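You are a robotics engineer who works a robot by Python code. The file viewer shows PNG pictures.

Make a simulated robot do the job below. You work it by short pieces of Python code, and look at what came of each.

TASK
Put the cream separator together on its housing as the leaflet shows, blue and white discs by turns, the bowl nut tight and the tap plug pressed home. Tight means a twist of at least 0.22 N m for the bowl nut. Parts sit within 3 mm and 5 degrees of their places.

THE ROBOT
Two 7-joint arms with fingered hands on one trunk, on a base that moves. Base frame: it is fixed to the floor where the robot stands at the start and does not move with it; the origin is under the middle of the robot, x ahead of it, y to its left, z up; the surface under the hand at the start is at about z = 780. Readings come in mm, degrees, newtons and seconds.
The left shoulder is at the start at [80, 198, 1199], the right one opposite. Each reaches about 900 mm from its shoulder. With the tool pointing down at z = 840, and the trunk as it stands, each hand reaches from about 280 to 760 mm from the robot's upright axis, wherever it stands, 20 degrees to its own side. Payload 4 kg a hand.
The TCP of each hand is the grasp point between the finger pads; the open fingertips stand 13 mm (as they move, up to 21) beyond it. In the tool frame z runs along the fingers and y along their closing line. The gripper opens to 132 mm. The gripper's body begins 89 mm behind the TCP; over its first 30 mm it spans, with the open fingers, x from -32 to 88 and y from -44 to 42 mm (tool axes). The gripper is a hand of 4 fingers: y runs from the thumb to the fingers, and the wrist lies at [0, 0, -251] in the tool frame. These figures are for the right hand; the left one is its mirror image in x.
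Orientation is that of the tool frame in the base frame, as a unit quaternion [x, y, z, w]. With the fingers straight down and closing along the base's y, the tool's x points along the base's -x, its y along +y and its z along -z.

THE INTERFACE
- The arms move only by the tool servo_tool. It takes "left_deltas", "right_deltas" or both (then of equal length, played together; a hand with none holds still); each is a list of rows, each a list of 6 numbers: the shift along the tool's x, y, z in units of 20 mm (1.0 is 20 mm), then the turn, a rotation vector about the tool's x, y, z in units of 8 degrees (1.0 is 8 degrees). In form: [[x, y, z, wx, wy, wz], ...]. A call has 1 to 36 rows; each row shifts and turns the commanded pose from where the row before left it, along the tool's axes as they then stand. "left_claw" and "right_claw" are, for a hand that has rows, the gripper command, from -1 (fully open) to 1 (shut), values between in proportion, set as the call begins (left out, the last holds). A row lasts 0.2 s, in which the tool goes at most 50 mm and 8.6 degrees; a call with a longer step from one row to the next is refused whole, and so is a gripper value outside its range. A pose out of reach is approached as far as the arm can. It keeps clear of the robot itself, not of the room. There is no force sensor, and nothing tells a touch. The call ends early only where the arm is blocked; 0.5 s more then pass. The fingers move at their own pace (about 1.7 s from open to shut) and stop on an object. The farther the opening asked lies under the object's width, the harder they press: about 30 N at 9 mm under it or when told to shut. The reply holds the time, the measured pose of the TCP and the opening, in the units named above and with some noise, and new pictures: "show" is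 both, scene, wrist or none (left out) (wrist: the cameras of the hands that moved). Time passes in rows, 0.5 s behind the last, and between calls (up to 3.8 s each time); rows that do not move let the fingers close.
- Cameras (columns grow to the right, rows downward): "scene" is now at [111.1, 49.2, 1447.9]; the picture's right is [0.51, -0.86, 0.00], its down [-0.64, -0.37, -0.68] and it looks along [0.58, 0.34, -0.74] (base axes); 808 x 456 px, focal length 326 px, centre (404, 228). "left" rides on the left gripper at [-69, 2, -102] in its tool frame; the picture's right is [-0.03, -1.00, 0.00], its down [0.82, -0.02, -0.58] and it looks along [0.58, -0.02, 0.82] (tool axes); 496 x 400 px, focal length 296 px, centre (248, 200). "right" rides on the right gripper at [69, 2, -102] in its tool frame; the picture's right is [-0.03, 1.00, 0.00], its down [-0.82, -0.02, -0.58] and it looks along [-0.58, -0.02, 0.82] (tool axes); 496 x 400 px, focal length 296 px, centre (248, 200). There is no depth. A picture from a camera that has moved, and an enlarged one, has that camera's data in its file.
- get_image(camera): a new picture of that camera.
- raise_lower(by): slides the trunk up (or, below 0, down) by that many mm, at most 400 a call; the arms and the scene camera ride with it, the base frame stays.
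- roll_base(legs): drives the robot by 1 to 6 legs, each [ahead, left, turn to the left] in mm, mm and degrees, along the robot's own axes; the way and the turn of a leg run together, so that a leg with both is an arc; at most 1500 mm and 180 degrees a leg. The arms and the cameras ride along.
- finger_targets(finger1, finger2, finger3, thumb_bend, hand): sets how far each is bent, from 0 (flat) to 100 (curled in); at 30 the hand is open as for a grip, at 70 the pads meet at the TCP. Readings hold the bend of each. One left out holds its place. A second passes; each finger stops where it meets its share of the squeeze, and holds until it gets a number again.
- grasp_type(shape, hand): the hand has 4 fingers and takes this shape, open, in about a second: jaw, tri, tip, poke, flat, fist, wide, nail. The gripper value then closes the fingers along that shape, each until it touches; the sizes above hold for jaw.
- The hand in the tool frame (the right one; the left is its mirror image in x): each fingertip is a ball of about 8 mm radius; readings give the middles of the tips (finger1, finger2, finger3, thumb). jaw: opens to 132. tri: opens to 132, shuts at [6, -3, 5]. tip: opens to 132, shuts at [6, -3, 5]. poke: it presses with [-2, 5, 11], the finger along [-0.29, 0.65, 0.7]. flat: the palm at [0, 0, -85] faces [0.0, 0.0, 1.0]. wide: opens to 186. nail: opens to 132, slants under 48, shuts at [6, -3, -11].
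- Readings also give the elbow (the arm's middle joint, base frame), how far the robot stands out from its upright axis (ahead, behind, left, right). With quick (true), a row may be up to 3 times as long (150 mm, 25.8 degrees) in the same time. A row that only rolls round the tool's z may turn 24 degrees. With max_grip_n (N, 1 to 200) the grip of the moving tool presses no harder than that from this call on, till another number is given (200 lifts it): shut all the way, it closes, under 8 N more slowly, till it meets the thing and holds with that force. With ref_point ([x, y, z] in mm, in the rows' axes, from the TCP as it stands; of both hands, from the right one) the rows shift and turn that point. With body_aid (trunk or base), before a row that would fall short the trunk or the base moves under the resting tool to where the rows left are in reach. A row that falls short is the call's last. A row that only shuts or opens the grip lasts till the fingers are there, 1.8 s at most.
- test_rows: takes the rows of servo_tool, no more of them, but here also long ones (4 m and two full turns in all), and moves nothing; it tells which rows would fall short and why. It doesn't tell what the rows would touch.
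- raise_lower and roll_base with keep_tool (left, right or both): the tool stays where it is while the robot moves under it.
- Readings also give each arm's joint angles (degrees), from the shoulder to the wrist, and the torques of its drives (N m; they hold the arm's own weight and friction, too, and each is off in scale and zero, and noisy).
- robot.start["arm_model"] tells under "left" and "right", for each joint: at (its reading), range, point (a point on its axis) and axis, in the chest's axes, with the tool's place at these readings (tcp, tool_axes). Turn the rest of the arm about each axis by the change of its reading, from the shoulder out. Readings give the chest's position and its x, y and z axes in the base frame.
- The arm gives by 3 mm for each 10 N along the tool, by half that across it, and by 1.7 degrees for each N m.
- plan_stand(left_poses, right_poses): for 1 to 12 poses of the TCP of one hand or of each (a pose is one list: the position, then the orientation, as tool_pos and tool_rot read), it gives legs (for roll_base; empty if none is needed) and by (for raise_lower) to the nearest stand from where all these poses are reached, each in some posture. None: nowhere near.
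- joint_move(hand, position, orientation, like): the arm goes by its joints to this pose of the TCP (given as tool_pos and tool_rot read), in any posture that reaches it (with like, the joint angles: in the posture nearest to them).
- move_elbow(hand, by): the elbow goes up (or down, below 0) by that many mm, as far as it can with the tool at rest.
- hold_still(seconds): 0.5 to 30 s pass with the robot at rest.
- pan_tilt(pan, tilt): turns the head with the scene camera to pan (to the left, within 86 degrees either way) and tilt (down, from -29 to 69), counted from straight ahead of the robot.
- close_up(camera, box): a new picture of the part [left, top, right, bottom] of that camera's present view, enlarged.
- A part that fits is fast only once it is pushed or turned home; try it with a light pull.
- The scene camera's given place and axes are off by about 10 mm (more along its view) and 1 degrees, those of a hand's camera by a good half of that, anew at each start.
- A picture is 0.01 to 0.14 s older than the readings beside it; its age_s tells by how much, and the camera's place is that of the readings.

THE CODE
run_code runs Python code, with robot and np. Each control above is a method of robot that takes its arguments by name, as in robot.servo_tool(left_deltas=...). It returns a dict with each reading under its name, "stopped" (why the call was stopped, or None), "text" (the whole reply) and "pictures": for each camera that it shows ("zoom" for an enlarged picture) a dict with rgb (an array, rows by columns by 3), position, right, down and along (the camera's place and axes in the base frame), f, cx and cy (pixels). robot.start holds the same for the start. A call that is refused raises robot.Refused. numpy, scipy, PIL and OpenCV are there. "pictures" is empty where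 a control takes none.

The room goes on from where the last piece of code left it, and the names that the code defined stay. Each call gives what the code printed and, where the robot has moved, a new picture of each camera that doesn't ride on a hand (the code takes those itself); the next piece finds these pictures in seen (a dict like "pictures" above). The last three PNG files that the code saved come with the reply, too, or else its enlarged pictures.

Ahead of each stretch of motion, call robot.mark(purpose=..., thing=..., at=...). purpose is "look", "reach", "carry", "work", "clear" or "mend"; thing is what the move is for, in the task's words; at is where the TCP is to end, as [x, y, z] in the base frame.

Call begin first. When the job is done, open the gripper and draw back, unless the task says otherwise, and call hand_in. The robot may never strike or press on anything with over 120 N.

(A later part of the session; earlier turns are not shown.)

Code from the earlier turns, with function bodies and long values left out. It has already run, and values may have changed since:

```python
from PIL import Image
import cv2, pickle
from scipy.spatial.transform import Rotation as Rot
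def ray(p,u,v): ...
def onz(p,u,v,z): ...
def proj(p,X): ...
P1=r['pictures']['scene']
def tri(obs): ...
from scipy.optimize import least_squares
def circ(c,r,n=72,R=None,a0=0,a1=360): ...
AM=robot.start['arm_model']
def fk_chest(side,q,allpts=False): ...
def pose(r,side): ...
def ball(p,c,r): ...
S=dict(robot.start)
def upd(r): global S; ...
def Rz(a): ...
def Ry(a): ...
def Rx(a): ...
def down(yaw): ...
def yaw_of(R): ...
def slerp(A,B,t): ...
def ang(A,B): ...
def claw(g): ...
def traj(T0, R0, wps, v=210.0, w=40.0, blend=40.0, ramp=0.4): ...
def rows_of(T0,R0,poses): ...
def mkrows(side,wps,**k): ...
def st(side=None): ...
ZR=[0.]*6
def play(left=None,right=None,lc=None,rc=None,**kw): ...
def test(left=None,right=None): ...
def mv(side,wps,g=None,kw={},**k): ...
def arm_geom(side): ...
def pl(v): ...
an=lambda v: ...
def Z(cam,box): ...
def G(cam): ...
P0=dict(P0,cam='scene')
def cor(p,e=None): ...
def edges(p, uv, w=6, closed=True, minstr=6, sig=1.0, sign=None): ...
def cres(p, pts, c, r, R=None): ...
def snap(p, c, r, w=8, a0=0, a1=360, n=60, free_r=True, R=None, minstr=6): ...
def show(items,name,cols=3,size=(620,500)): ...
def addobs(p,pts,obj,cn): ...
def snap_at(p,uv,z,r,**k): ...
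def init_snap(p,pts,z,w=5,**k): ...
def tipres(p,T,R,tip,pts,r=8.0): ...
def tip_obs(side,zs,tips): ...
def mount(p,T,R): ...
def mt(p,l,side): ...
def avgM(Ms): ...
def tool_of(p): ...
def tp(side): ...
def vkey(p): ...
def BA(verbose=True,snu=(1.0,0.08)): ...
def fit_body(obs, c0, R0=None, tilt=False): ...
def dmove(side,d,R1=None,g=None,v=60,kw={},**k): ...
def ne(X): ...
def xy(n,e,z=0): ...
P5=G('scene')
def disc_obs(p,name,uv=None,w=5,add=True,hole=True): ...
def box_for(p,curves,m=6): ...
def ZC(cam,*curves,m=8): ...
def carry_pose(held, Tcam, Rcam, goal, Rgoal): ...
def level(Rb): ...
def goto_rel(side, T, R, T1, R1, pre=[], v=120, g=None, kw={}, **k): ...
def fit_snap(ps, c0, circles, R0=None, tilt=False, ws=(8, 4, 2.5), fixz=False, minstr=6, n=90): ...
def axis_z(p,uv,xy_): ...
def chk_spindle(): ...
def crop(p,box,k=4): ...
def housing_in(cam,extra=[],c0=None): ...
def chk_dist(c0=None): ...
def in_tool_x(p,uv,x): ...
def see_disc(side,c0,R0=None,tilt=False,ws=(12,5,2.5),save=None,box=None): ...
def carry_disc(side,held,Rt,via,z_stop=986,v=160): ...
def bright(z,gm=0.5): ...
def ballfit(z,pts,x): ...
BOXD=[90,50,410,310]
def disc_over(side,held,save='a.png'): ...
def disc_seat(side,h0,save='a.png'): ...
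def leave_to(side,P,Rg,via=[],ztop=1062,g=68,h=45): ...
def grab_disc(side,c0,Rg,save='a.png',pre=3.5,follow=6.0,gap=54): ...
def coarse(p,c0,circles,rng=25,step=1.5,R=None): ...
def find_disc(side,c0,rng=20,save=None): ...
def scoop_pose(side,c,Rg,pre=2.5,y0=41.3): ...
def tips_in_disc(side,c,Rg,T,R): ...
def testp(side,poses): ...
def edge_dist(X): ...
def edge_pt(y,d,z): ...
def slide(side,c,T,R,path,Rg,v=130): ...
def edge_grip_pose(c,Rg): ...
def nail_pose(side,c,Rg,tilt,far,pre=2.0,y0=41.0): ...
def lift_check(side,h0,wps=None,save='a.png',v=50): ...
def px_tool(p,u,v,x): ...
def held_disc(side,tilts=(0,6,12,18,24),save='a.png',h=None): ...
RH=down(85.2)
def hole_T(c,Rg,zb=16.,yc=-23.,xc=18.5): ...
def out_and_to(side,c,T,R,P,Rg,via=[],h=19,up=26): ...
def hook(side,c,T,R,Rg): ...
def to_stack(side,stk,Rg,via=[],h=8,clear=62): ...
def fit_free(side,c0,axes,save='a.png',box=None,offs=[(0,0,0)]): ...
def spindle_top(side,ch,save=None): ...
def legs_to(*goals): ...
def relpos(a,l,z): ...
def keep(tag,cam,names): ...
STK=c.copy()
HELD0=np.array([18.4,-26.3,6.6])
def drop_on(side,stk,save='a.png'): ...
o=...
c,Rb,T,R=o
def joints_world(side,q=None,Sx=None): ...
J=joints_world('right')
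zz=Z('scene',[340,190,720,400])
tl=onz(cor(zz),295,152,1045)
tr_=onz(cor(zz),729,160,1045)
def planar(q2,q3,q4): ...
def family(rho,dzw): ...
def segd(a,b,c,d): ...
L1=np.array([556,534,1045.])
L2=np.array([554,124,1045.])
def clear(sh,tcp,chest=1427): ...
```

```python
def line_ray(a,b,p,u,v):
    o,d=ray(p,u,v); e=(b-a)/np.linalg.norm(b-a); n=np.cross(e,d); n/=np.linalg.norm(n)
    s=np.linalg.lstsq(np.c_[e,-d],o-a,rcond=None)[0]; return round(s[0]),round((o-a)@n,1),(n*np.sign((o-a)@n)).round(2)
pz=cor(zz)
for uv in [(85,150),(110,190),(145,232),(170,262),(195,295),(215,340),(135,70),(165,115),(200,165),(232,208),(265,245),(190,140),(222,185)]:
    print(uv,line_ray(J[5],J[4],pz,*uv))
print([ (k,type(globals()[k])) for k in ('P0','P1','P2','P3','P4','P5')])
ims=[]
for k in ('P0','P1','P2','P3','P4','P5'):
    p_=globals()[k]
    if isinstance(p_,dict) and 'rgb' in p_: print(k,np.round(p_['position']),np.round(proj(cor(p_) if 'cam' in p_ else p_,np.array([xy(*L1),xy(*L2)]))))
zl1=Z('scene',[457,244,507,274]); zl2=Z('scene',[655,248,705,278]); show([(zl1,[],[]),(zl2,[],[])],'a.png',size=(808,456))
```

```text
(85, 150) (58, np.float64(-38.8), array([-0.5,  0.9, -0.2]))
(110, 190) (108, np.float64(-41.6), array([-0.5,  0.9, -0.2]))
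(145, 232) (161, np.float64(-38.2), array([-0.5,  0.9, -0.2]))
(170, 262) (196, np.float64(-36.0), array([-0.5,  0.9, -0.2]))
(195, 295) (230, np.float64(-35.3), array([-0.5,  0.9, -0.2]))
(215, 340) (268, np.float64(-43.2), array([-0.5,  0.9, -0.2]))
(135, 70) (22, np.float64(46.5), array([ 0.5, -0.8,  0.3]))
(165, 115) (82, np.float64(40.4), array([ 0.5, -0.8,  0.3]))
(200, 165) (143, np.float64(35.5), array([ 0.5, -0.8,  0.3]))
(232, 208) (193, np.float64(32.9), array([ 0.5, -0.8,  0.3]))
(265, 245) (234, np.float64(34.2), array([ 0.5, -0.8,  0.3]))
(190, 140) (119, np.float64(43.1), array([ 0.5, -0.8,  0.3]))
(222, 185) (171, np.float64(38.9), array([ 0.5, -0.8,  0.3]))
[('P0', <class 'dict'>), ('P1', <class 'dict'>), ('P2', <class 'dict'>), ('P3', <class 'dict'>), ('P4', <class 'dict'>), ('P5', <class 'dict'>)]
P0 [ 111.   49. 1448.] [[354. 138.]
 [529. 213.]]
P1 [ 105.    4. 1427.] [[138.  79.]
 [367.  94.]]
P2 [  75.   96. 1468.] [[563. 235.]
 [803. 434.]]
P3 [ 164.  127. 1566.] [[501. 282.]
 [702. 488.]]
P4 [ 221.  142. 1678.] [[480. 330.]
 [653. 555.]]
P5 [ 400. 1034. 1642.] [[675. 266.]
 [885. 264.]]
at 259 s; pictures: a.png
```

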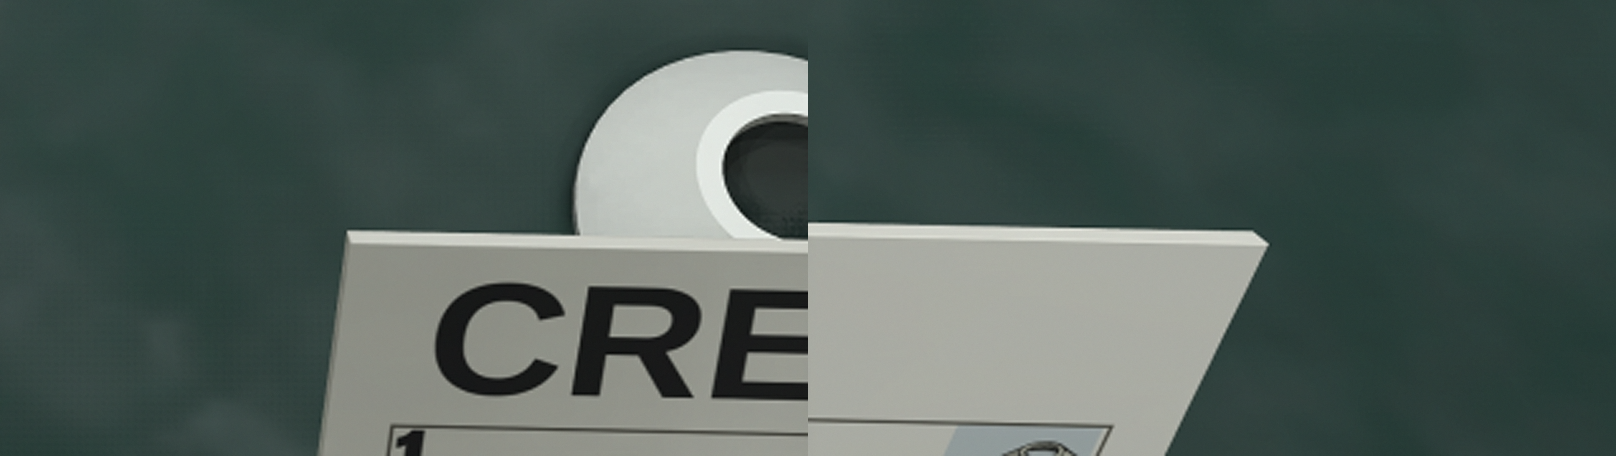

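```python
def CP(p): 
    return cor(p) if 'cam' in p else cor(dict(p,cam='scene'))
def cropz(p,u,v,h=20,k=10):
    im=p['rgb'][max(0,v-h):v+h,max(0,u-h):u+h]; im=cv2.resize(im,None,fx=k,fy=k,interpolation=cv2.INTER_CUBIC); can=np.zeros((2*h*k,2*h*k,3),np.uint8); can[:im.shape[0],:im.shape[1]]=im; return can
Image.fromarray(np.hstack([cropz(P0,354,138),cropz(P0,529,213),cropz(P1,138,79),cropz(P1,367,94),cropz(P5,675,266)])).save('a.png')
```

```text
at 259 s; pictures: a.png
```

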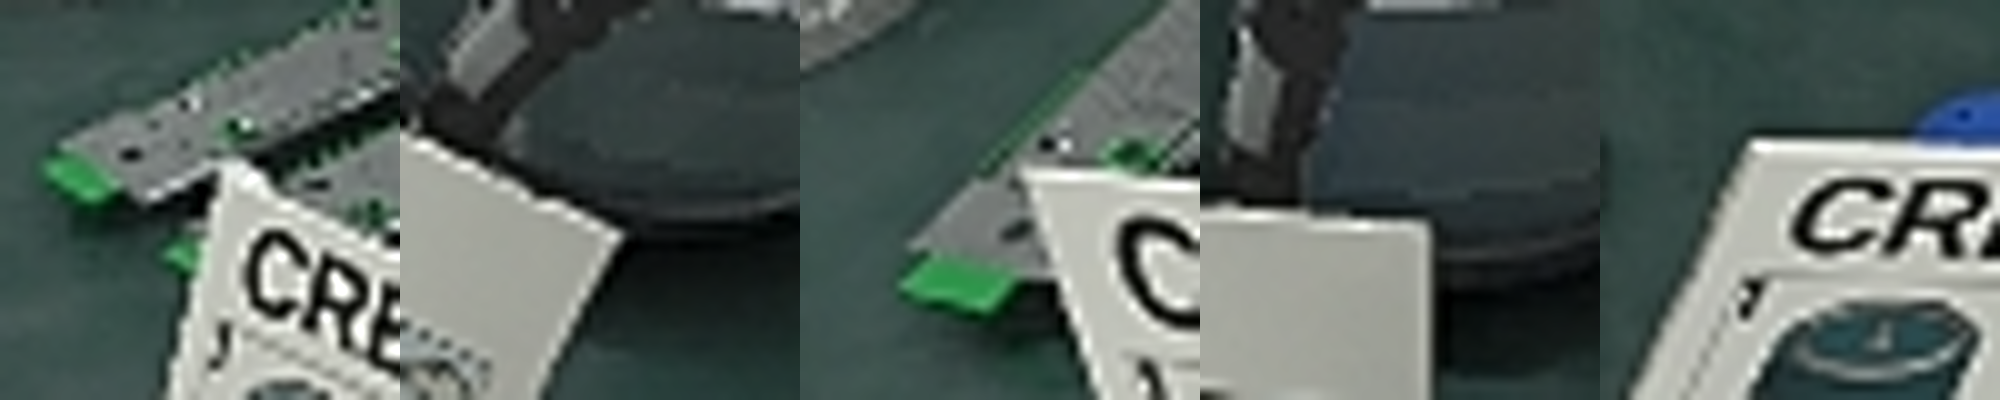

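```python
X1,e1=tri([(cor(zl1),348,240),(CP(P0),334+22.0,118+16.8),(CP(P1),118+22.2,59+17.6),(CP(P5),655+15.2,246+15)]); print(ne(X1),X1[2],e1)
X2,e2=tri([(cor(zl2),1269-808,244),(CP(P0),509+22.4,193+23.6),(CP(P1),347+23.0,74+22.8)]); print(ne(X2),X2[2],e2)
L1=np.r_[ne(X1)+[2,0],X1[2]]; L2=np.r_[ne(X2)+[2,0],X2[2]]
def stand_sh(n,e,h): return np.array([n,e])+Rz(h)[:2,:2]@[77,-201]
for st_ in [(158,692,0),(175,720,0),(150,740,20),(150,760,20),(150,790,20),(150,830,20)]:
    sh=stand_sh(*st_)
    for nm,cc in dict(b4=(670,233),w4=(696,391)).items():
        cc=np.array(cc,float); u=(cc-sh)/np.linalg.norm(cc-sh); t=cc+29.5*np.array([1,0.])*0+u*0
        t=cc+29.5*(u+[1,0])/np.linalg.norm(u+[1,0])
        rho,res=clear(sh,(*t,800)); print(st_,nm,rho,res[:1],res[len(res)//2:len(res)//2+1],res[-1:])
```

```text
[567.2 538.3] 1043.4958861303019 [array([-2.4,  2.8]), array([0.1, 0.7]), array([-0.5, -0.9]), array([ 0.1, -0.1])]
[548.4 117.8] 1044.0125613870675 [array([ 0.3, -0.5]), array([-0.1,  0.2]), array([ 0. , -0.2])]
(158, 692, 0) b4 534 [] [] []
(158, 692, 0) w4 501 [(-26, 53, 1169, 52)] [(6, 36, 1173, 54)] [(26, 9, 1215, 77)]
(175, 720, 0) b4 535 [] [] []
(175, 720, 0) w4 491 [(-26, 58, 1158, 46)] [(6, 41, 1161, 48)] [(34, 3, 1222, 82)]
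(150, 740, 20) b4 540 [] [] []
(150, 740, 20) w4 475 [(-26, 66, 1143, 39)] [(14, 43, 1152, 45)] [(42, 6, 1212, 79)]
(150, 760, 20) b4 553 [] [] []
(150, 760, 20) w4 483 [(-26, 62, 1150, 44)] [(14, 39, 1160, 50)] [(38, 5, 1216, 82)]
(150, 790, 20) b4 574 [] [] []
(150, 790, 20) w4 497 [(-26, 55, 1165, 54)] [(6, 38, 1168, 56)] [(30, 4, 1223, 88)]
(150, 830, 20) b4 603 [] [] []
(150, 830, 20) w4 519 [(-26, 38, 1201, 77)] [(-2, 28, 1197, 74)] [(10, 11, 1225, 91)]
at 259 s; pictures: none, as the robot has not moved
```

```python
def hole_T(c,Rg,zb=16.,yc=-23.,xc=18.5):
    return c+np.array([0,0,zb-2.5])-Rg@np.array([xc,yc,5.2])
def worst(poses,step=1):
    sh=ne(joints_world('right')[1]); chest=S['chest position'][2]; out=[]
    for T_,R_ in poses[::step]:
        w=T_-251*R_[:,2]; rho,res=clear(sh,(*ne(w),w[2]-251),chest)
        out.append((round(T_[2]),rho,min(x[3] for x in res) if res else None))
    return out
def clear_now():
    J=joints_world('right'); W=np.array([[*ne(p),p[2]] for p in J]); return round(min(segd(W[i],W[i+1],L1,L2) for i in (3,4)))
B4=np.array([691.4,157.6,781.3]); W4=np.array([735,312,781.3])
zb=ZC('scene',circ(W4,50)); print(S['chest position'])
Ts,Rs=pose(S,'right'); Tg=hole_T(B4,RH,yc=23); print(ne(Tg))
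wps=[(Ts+R@[0,-9.5,0],Rs,25),(Ts+R@[0,-7,-22],Rs,90),(xy(680,700,915),RH,200),(xy(715,480,925),RH,220),(np.r_[Tg[:2],900],RH,220),(Tg+[0,0,24],RH,90)]
ps=traj(Ts,Rs,wps,blend=30); print(worst(ps+[(Tg,RH)]))
rows=mkrows('right',wps,blend=30); print(robot.test_rows(right_deltas=mkrows('right',wps+[(Tg,RH,90)],blend=30))['text'][:300])
print(np.round([R.T@(p_[0]-Ts) for p_ in ps[:5]],1))
```

```text
[235.5, 672.7, 1427.0]
[692.4 251.6]
[(823, 469, 146), (823, 472, 146), (832, 475, 146), (855, 476, 145), (885, 482, 137), (911, 486, 128), (917, 479, 111), (919, 473, 97), (921, 471, 91), (923, 473, 91), (924, 477, 91), (920, 478, 90), (915, 481, 89), (911, 488, 88), (906, 499, 89), (898, 512, 90), (878, 516, 83), (860, 516, 75), (842, 516, 67), (828, 516, 62), (824, 516, 61), (800, 516, 57)]
every row is in reach
right fingertips at the last pose, as now bent (base frame): [[691.0, 158.0, 794.0], [696.0, 194.0, 794.0], [735.0, 190.0, 794.0], [733.0, 154.0, 794.0]]
[[ -0.   -1.2  -0. ]
 [ -0.   -5.   -0. ]
 [ -0.   -8.6  -8.3]
 [  6.5 -12.9 -32. ]
 [ 26.  -30.7 -61.9]]
at 259 s; pictures: scene, 671_zoom.png
```

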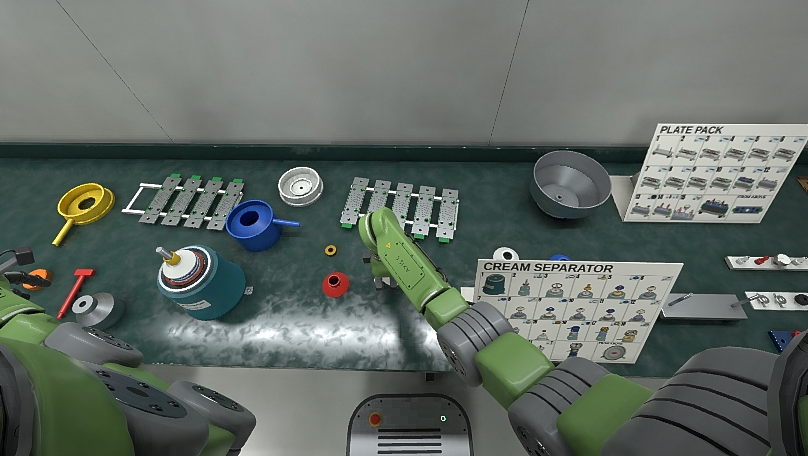

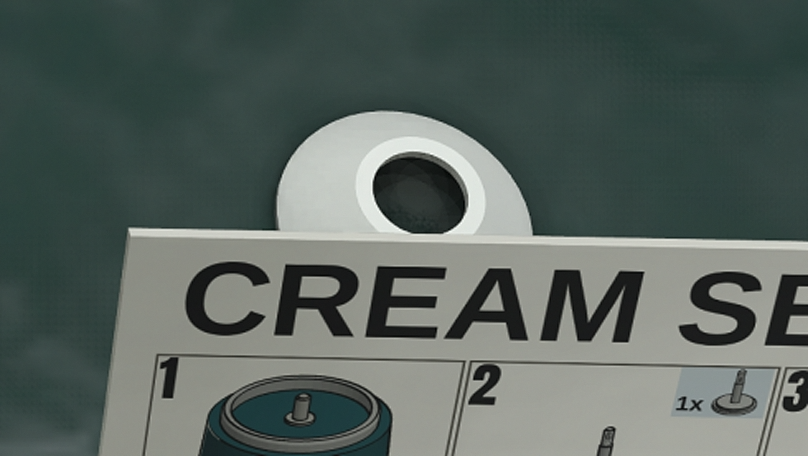

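```python
p1=[(Ts+R@[0,-4,0],Rs),(Ts+R@[0,-9.5,0],Rs),(Ts+R@[0,-9.5,-4],Rs)]
p2=traj(*p1[-1],[(Ts+R@[0,-7,-30],Rs,120)]+wps[2:],blend=30,ramp=0.4)
rows=rows_of(Ts,Rs,p1+p2)
robot.mark(purpose='reach',thing='blue disc',at=list(map(float,Tg)))
r=play(right=rows,rc=None); print(S['right_joint angles'],S['chest position'],clear_now())
c,Rb,T,R=find_disc('right',B4,rng=12,save='a.png')
zs_=ZC('scene',circ(STK,55)); cs,Rbs,e,g=fit_snap(zs_,STK+[0,0,4.5],[(37.95,0),(13.9,19.05)],ws=(10,5,2.5),tilt=True); print('stack',cs,np.degrees(Rbs[:2,2]),e)
show([(zs_,[x[1] for x in g],[]),(G('right'),[],[])],'b.png')
```

```text
[28.1, 30.4, 14.3, 30.2, 153.9, 89.3, -56.0] [233.8, 671.3, 1427.7] 67
disc [690.7 157.7 781.3] err 0.09 n 188 in tool [17.3 20.4 39.9] tilt [0. 0.]
stack [731.7 650.  798.4] [-5.4  0.6] 0.10003181147568968
at 265 s; pictures: scene, a.png, b.png
```

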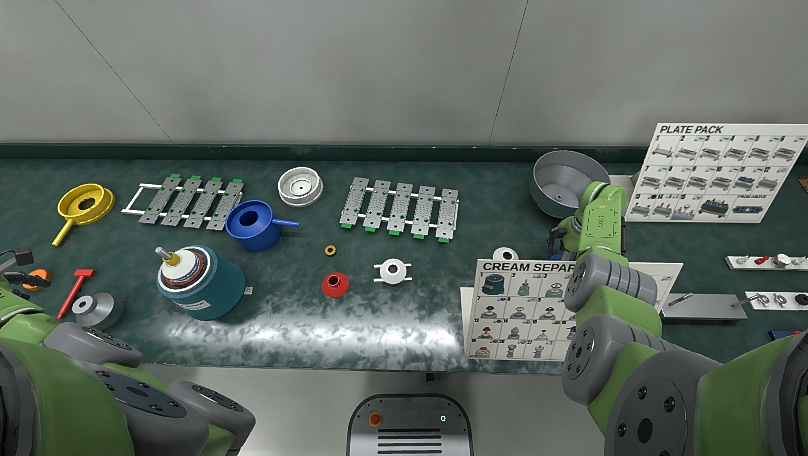

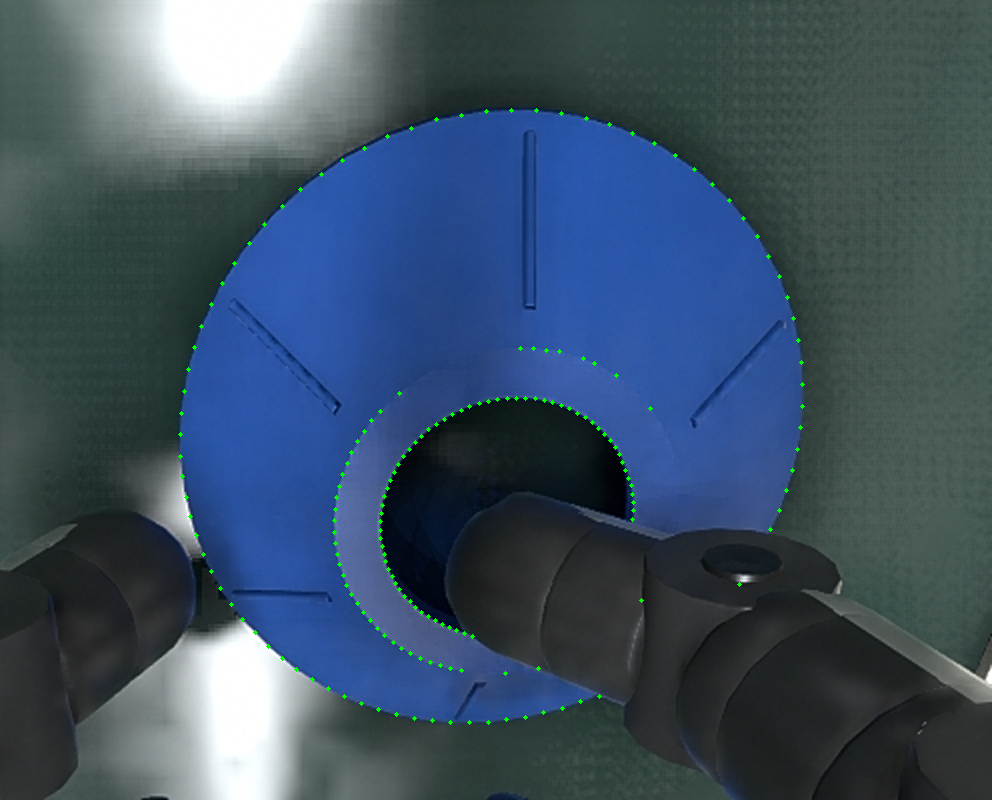

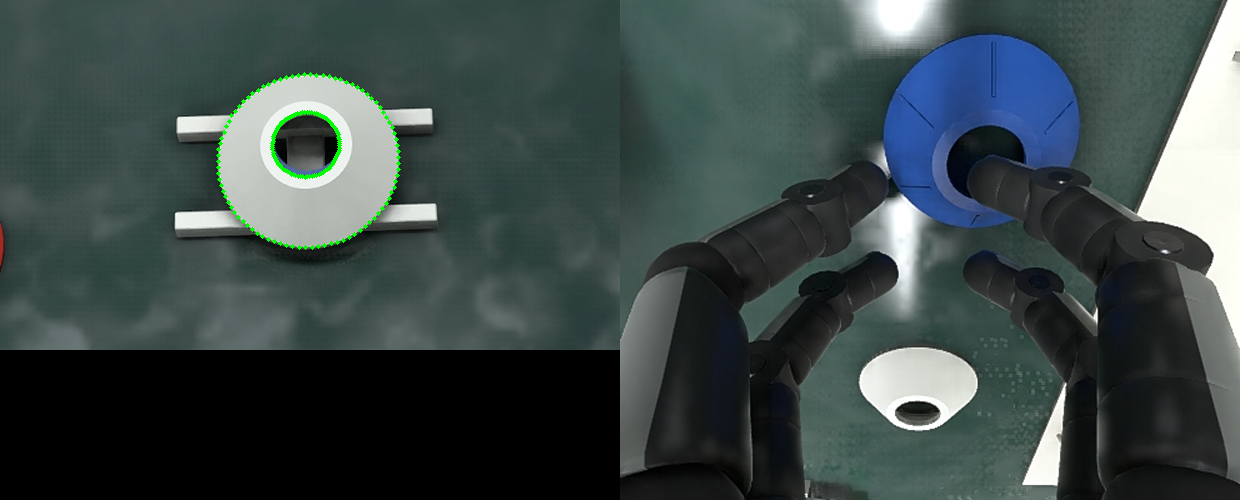

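```python
def hook(side,c,T,R,Rg,sg=-1):
    r=goto_rel(side,T,R,hole_T(c,Rg,yc=23*sg),Rg,v=50)
    c,Rb,T,R=see_disc(side,c,ws=(6,4,2.5)); rel=R.T@(c-T); want=Rg.T@(c-hole_T(c,Rg,yc=23*sg))
    if abs(rel[2]-want[2])>2.2 or abs(rel[0]-want[0])>4 or abs(rel[1]-want[1])>3: print('OFF'); return False
    r=play(**{side:[ZR],side[0]+'c':1},max_grip_n=10); print(S[side+'_fingertips']); return True
def held_disc(side,tilts=(12,18,24),save='a.png',sg=-1):
    zd=Z(side,[60,10,340,240] if sg<0 else [156,10,436,240]); T,R=tool_of(zd); best=None
    for a in tilts:
        Rd=Rx(-sg*a); lip=np.array([19,8.*sg,1.]); cc=lip+Rd@np.array([0,13.9*sg,17.])
        for cc_ in (cc,np.array([18.4,26.3*sg,6.8])):
            try: c,Rb,e,g=fit_snap(zd,T+R@cc_,[(37.95,0),(13.9,19.05),(18.97,19.05)],R0=R@Rd@Rx(180),ws=(10,6,3,2.5),tilt=True,minstr=5)
            except Exception as ex: continue
            n=sum(len(x[1]) for x in g); sc=n-200*e
            if best is None or sc>best[0]: best=(sc,c,Rb,e,g,n)
    sc,c,Rb,e,g,n=best
    print('held',c,'in tool',R.T@(c-T),'tilt',np.degrees(np.arccos(abs(Rb[2,2]))).round(1),'n',n,round(e,2))
    if save: show([(zd,[x[1] for x in g],[])],save,size=(744,600))
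    return c,Rb,T,R
STK=np.array([731.9,650.3,796.3])
zw=ZC('right',circ(W4,50)); W4,_,e,g=fit_snap(zw,W4,[(37.95,0),(13.9,19.05)],ws=(20,8,3),fixz=True); print('w4',W4,e)
if hook('right',c,T,R,RH,sg=1):
    print('clear',clear_now())
    Ts,Rs=pose(S,'right'); HM=HELD0*[1,-1,1]; Tg=STK+[-1,0,28]-RH@HM
    wps=[(Ts+[0,0,26],Rs,70),(Ts+[4,10,105],Rs,160),(xy(715,480,915),RH,220),(np.r_[Tg[:2]+[0,-15],875],RH,200),(Tg,RH,80)]
    rows=mkrows('right',wps,blend=26); tx=robot.test_rows(right_deltas=rows)['text']; print(tx[:100])
    robot.mark(purpose='carry',thing='blue disc',at=list(map(float,Tg)))
    if tx.startswith('every'):
        r=play(right=rows); print(S['right_fingertips'])
        c,Rb,T,R=held_disc('right',sg=1); print(c-STK)
```

```text
w4 [736.1 311.9 781.3] 0.23765174027395575
disc [690.6 157.3 780.7] err 0.09 n 195 in tool [18.8 23.6 19.3] tilt [0. 0.]
[[18.0, 14.8, 4.8], [-18.4, 8.6, 6.7], [-18.0, -6.3, 6.5], [18.1, -12.5, 6.0]]
clear 60
every row is in reach
right fingertips at the last pose, as now bent (base frame): [[744.0, 651.0, 8
[[17.7, 9.6, 5.2], [-17.8, 6.5, 4.9], [-17.5, -3.5, 4.5], [18.7, -9.9, 4.8]]
held [735.7 652.6 811.4] in tool [17.5 21.3 17.3] tilt 7.1 n 187 0.16
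[ 3.8  2.3 15.1]
at 272 s; pictures: scene, a.png
```

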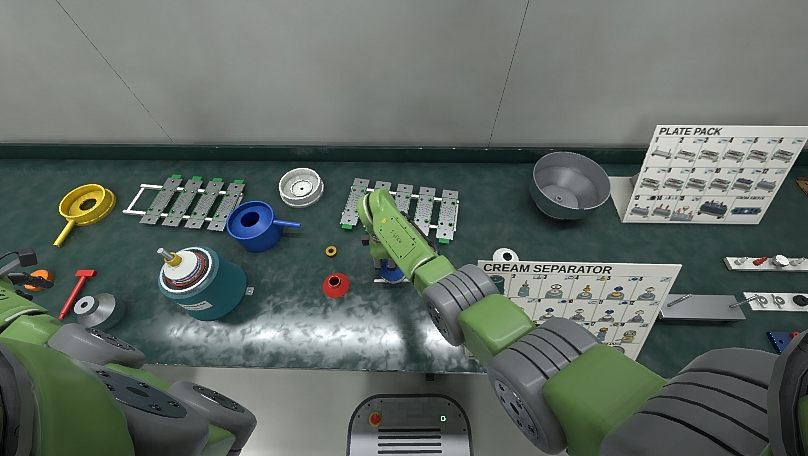

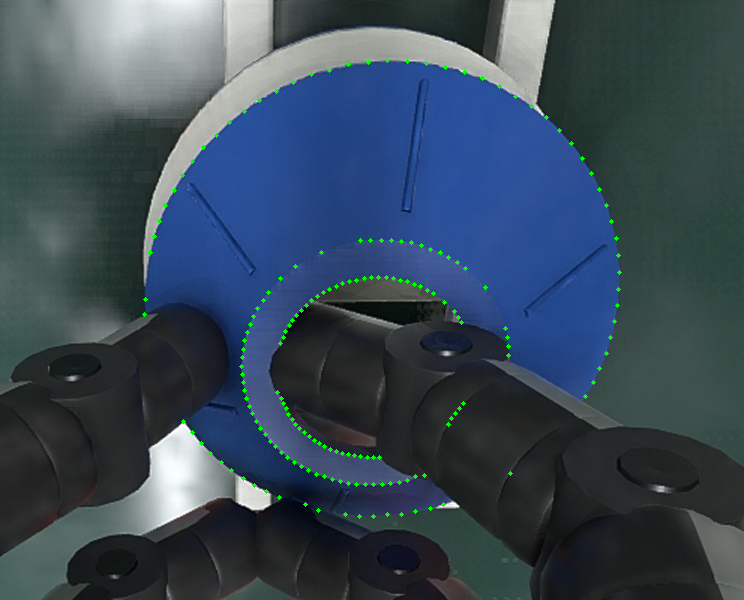

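```python
r=dmove('right',[-3.8,-2.0,-6.5],v=25)
r=play(right=[ZR,ZR],rc=claw(24))
c,Rb,T,R=fit_free('right',STK+[0,0,4],[(0,0),(-7,0),(7,0)],offs=[(0,0,0),(0,-2,-2)]); print('nest',c-STK)
```

```text
disc [733.5 649.5 799.6] in tool [17.5 20.8 21.7] axis in tool [   1.   -1. -100.] tilt 0.6 n 181 0.16
nest [ 1.6 -0.8  3.3]
at 276 s; pictures: scene, a.png
```

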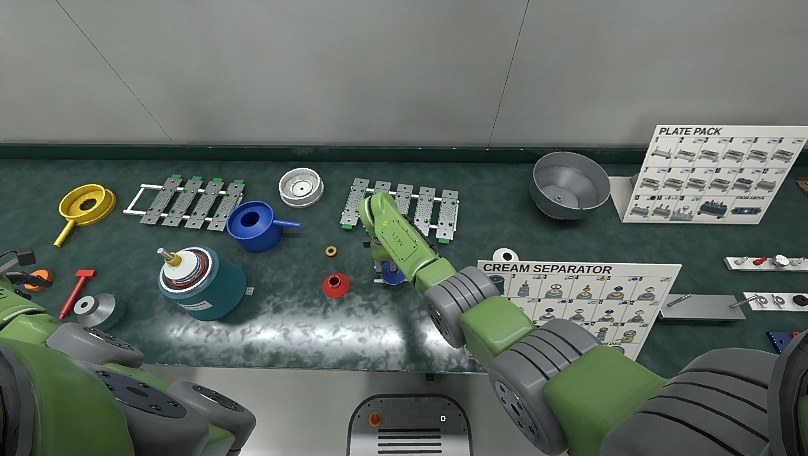

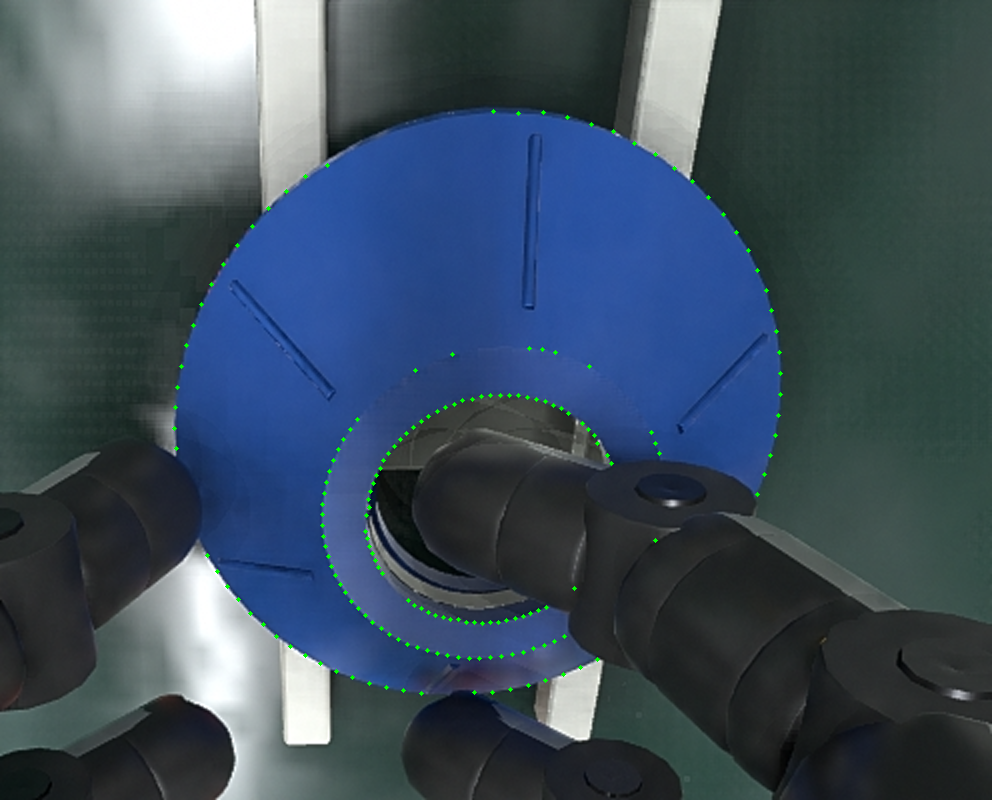

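```python
STK=c.copy(); Rg=down(25)
Ts,Rs=pose(S,'right'); Tg=hole_T(W4,Rg,yc=23); print(ne(Tg))
wps=[(Ts+[0,0,24],Rs,90),(Ts+[12,-50,85],slerp(Rs,Rg,0.1),180),(np.r_[Tg[:2]+[3,25],895],Rg,200),(Tg+[0,0,24],Rg,90)]
ps=traj(Ts,Rs,wps,blend=24,w=55); print(worst(ps[::2]+[(Tg,Rg)]))
tx=robot.test_rows(right_deltas=mkrows('right',wps+[(Tg,Rg,90)],blend=24,w=42))['text']; print(tx[:100])
robot.mark(purpose='reach',thing='white disc',at=list(map(float,Tg)))
r=play(right=mkrows('right',wps,blend=24,w=42),rc=claw(23)); print(S['right_joint angles'],S['chest position'],clear_now())
c,Rb,T,R=find_disc('right',W4,rng=12,save='a.png')
```

```text
[725.2 380.8]
[(827, 509, 145), (866, 506, 140), (907, 497, 121), (903, 482, 91), (900, 479, 84), (897, 489, 84), (874, 499, 77), (841, 501, 65), (824, 502, 60), (800, 502, 55)]
every row is in reach
right fingertips at the last pose, as now bent (base frame): [[737.0, 310.0, 7
[12.9, 27.1, 11.4, 39.7, 152.2, 93.6, 17.2] [235.7, 672.2, 1432.9] 66
disc [737.4 310.2 780.7] err 0.20 n 181 in tool [17.4 22.  42. ] tilt [0. 0.]
at 280 s; pictures: scene, a.png
```

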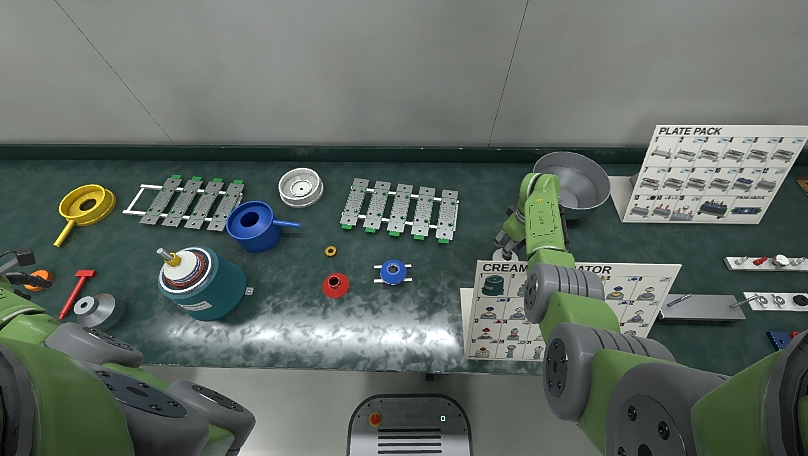

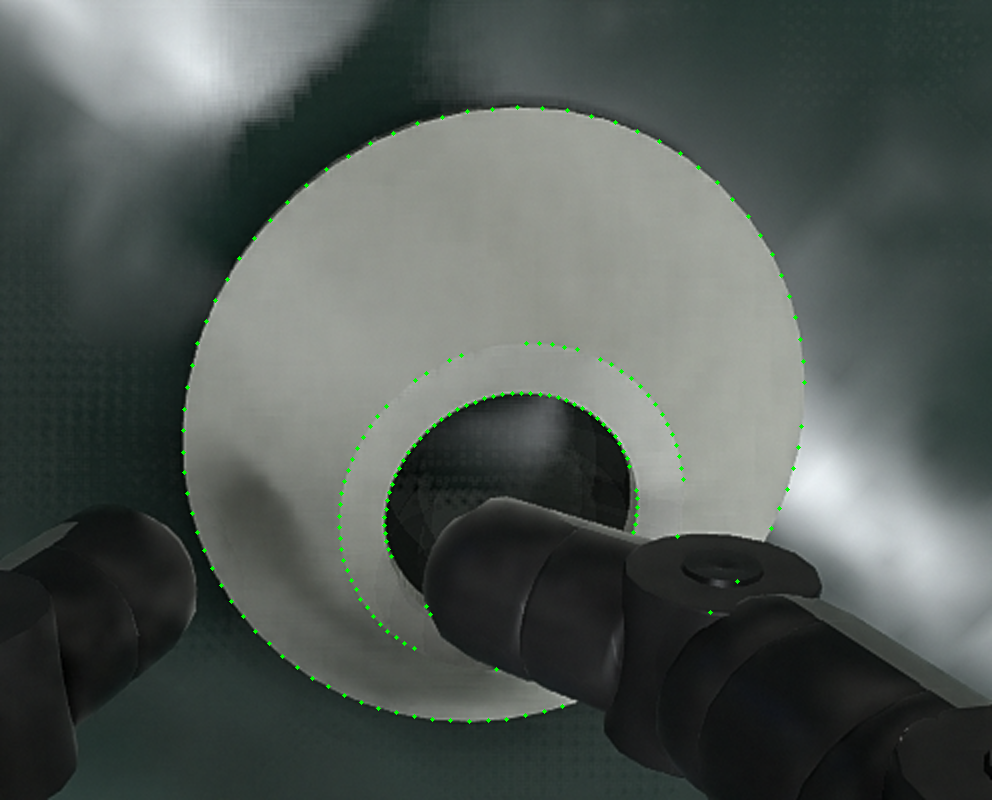

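```python
if hook('right',c-[0,0,0.6],T,R,Rg,sg=1):
    print('clear',clear_now())
    Ts,Rs=pose(S,'right'); Tg=STK+[-1,0,28]-RH@np.array([18,24.5,6.6])
    wps=[(Ts+[0,0,26],Rs,70),(Ts+[3,15,105],slerp(Rs,RH,0.1),160),(np.r_[Tg[:2]+[0,-20],880],RH,200),(Tg,RH,80)]
    rows=mkrows('right',wps,blend=26,w=42); tx=robot.test_rows(right_deltas=rows)['text']; print(tx[:100])
    robot.mark(purpose='carry',thing='white disc',at=list(map(float,Tg)))
    if tx.startswith('every'):
        r=play(right=rows); print(S['right_fingertips'])
        c,Rb,T,R=held_disc('right',tilts=(6,12,18,24),sg=1); print(c-STK)
```

```text
disc [736.6 312.5 780.6] err 0.14 n 193 in tool [18.7 23.5 18.7] tilt [0. 0.]
[[17.7, 14.7, 4.9], [-17.9, 8.4, 5.1], [-18.2, -8.8, 5.0], [19.1, -12.8, 4.1]]
clear 58
every row is in reach
right fingertips at the last pose, as now bent (base frame): [[741.0, 649.0, 8
[[18.8, 9.6, 3.4], [-18.4, 5.2, 3.8], [-17.7, -6.0, 3.8], [18.9, -7.3, 3.2]]
held [728.4 649.3 822.8] in tool [18.8 27.2  9.2] tilt 11.2 n 172 0.11
[-5.2 -0.2 23.2]
at 286 s; pictures: scene, a.png
```

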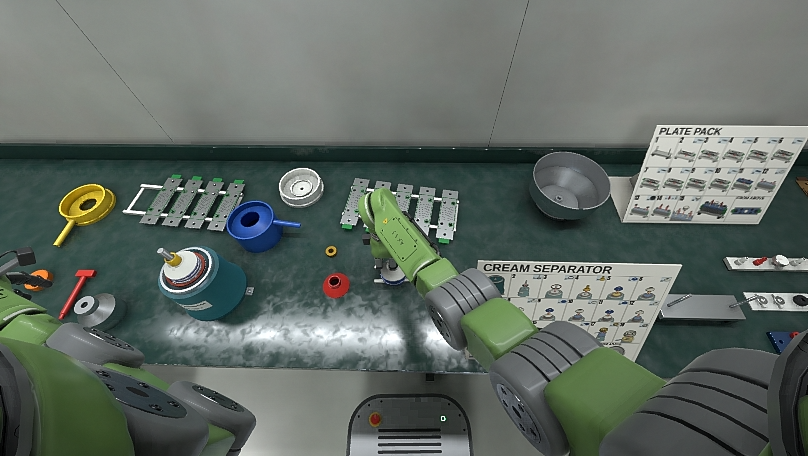

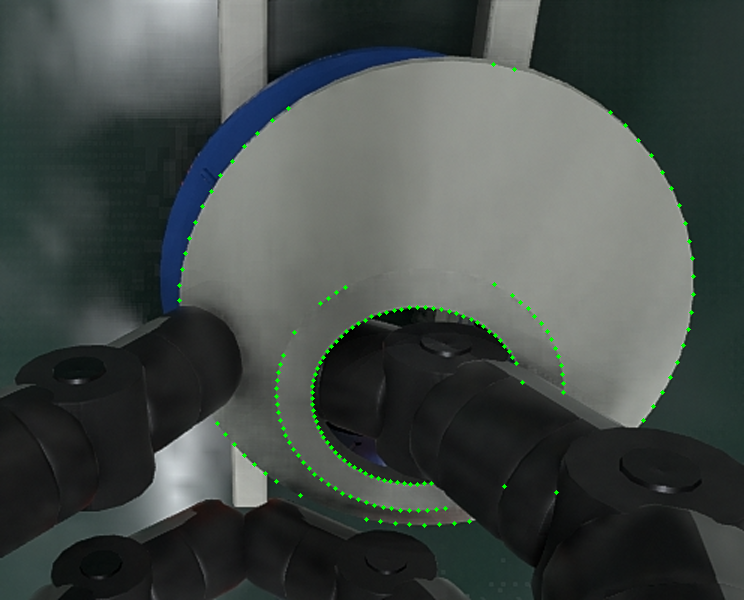

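```python
r=dmove('right',[3,0.2,-0.5],v=25)
r=play(right=[ZR,ZR],rc=claw(24))
c,Rb,T,R=fit_free('right',STK+[0,0,4],[(0,0),(-7,0),(7,0),(-14,0)],offs=[(0,0,0),(0,-2,-2)]); print('nest',c-STK)
```

```text
disc [733.5 649.1 806.8] in tool [17.8 25.9 25. ] axis in tool [  4. -10. -99.] tilt 6.1 n 198 0.11
nest [-0.  -0.4  7.2]
at 288 s; pictures: scene, a.png
```

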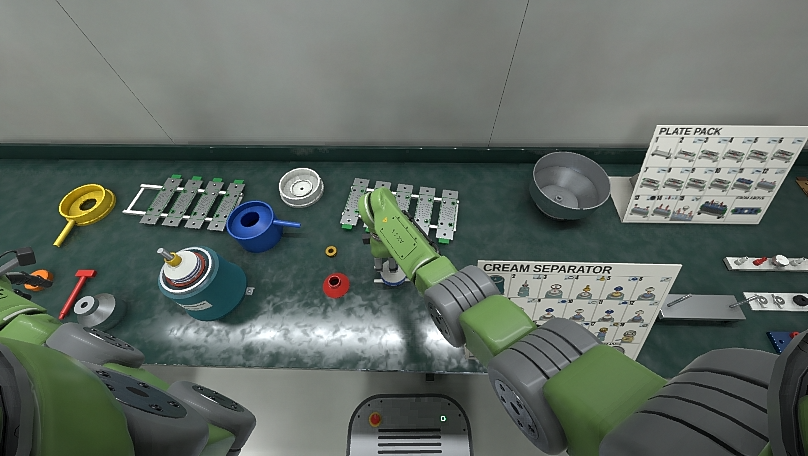

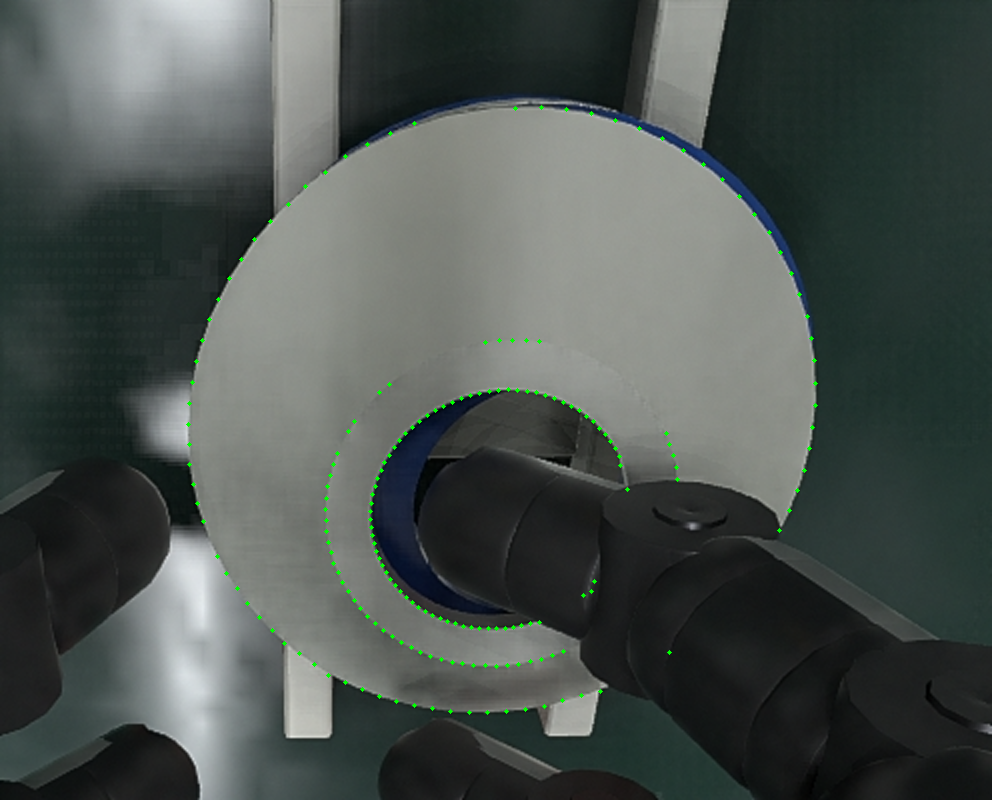

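```python
robot.mark(purpose='work',thing='white disc',at=list(map(float,T+R@[-1,11.5,3])))
r=dmove('right',R@[-1.5,11.5,3],v=25)
c,Rb,T,R=fit_free('right',STK+[0,0,5],[(0,0),(-5,0)],offs=[(0,0,0),(0,-1,-2)]); print('nest',c-STK)
```

```text
disc [731.8 651.1 805.2] in tool [18.4 15.9 23.7] axis in tool [  2. -12. -99.] tilt 6.7 n 59 0.4
nest [-1.7  1.5  5.5]
at 290 s; pictures: scene, a.png
```

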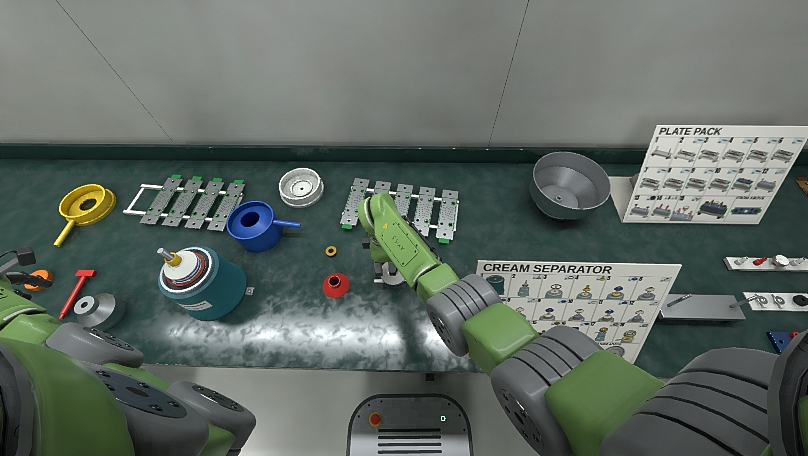

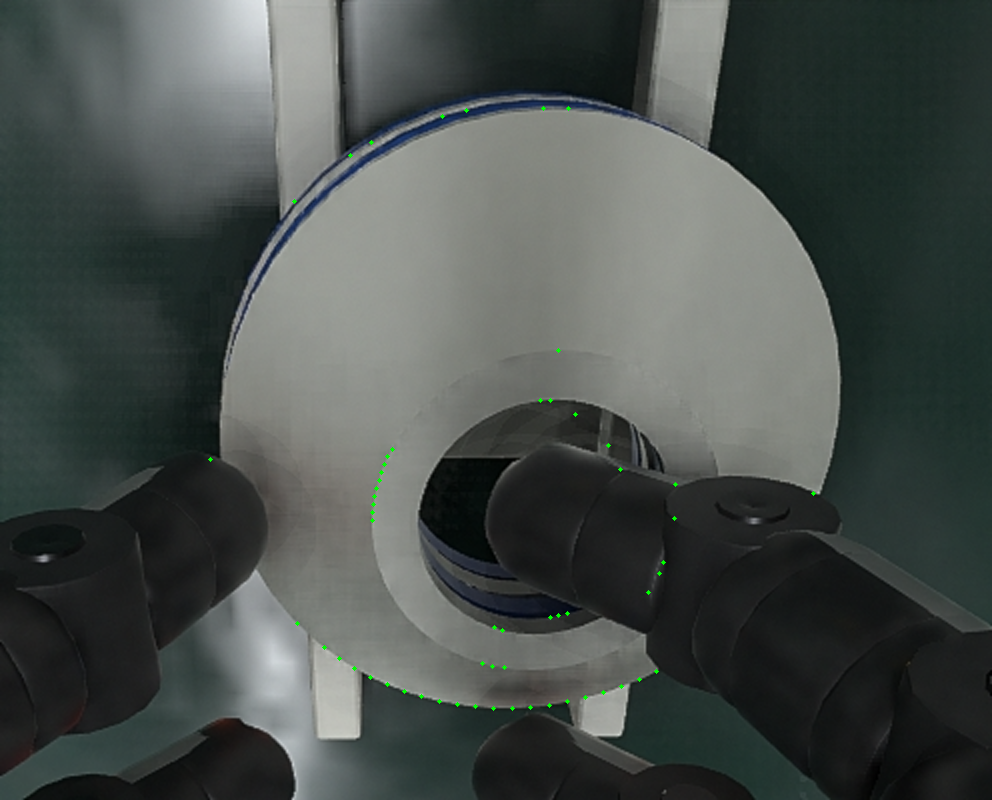

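```python
c,Rb,T,R=fit_free('right',STK+[-2.5,0,4],[(0,0),(3,0)],offs=[(0,0,0),(0,2,0),(0,-2,0)],save=None); TOP=c.copy()
robot.mark(purpose='reach',thing='stack of four discs',at=[float(c[0]),float(c[1]),796])
r=dmove('right',[0,0,17],v=60); T=T+[0,0,17]
r=goto_rel('right',T,R,np.r_[TOP[:2],816],RH,pre=[(np.r_[TOP[:2]+[2,2],T[2]+1],RH,32)],v=50,g=84,blend=8)
c,Rb,T,R=fit_free('right',TOP,[(0,0),(3,0)],offs=[(0,0,0),(0,2,0),(0,-2,0)]); print(S['right_fingertips'])
```

```text
disc [729.1 651.6 805.5] in tool [18.1 18.6 23.3] axis in tool [   0.    0. -100.] tilt 0.4 n 200 0.16
disc [727.8 651.3 803.9] in tool [-0.1  0.6 10.9] axis in tool [   0.    1. -100.] tilt 0.1 n 246 0.07
[[18.1, 49.8, 4.7], [-18.6, 49.5, 5.4], [-17.9, -49.6, 5.8], [19.7, -50.2, 4.6]]
at 293 s; pictures: scene, a.png
```

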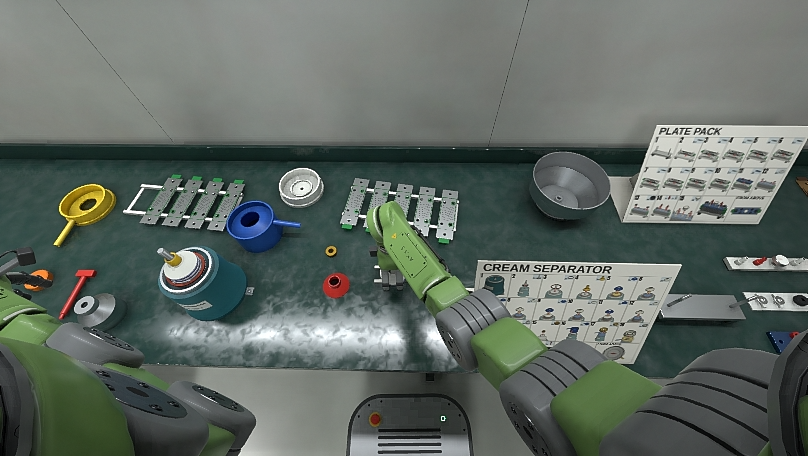

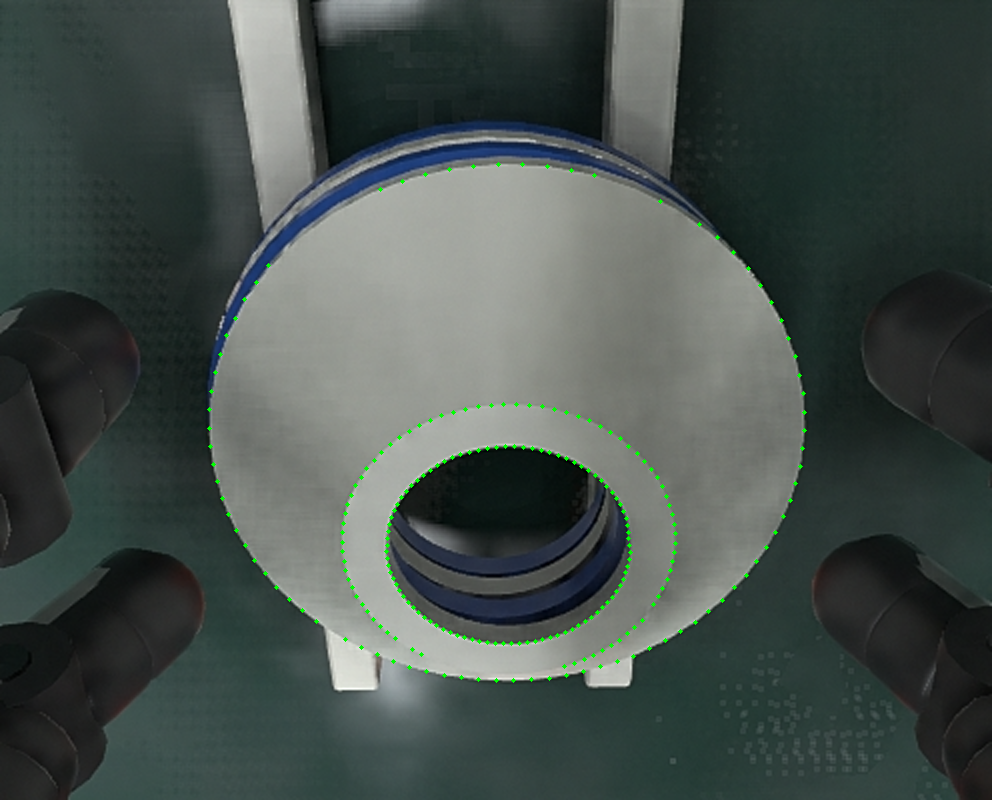

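```python
r=goto_rel('right',T,R,c+R@[0,-1,0]+[0,0,-12.6-1.8+5.1],RH,v=40)
r=play(right=[ZR],rc=1,max_grip_n=12); print(S['right_fingertips'],S['right_finger_gap'])
c,Rb,T,R=see_disc('right',c,ws=(10,5,2.5),box=BOXD,tilt=True); h0=(R.T@(c-T),R.T@Rb)
robot.mark(purpose='carry',thing='stack of four discs',at=[747.5,1163.7,968])
held,Rt,ok=lift_check('right',h0,wps=[[0,0,14],[0,4,40]],v=70)
```

```text
[[18.4, 38.1, 5.2], [-18.2, 38.2, 5.1], [-18.0, -39.3, 5.2], [19.2, -39.4, 5.3]] 61.2
disc [727.  651.5 805.2] err 0.11 n 231 in tool [-0.3  1.7 -9.8] tilt [-0.  -0.1]
disc [727.5 653.4 844.8] err 0.11 n 221 in tool [ 2.   1.  -9.4] tilt [0.5 0.2]
[[17.7, 35.3, 5.4], [-18.0, 32.0, 5.2], [-18.6, -31.8, 5.9], [20.9, -36.3, 4.9]] 53.6
slip [ 2.3 -0.7  0.4] ok False
[[ 15.6  34.2  15.1]
 [-20.1  31.   14.7]
 [-20.7 -32.8  15. ]
 [ 18.8 -37.3  14.2]]
at 297 s; pictures: scene, a.png
```

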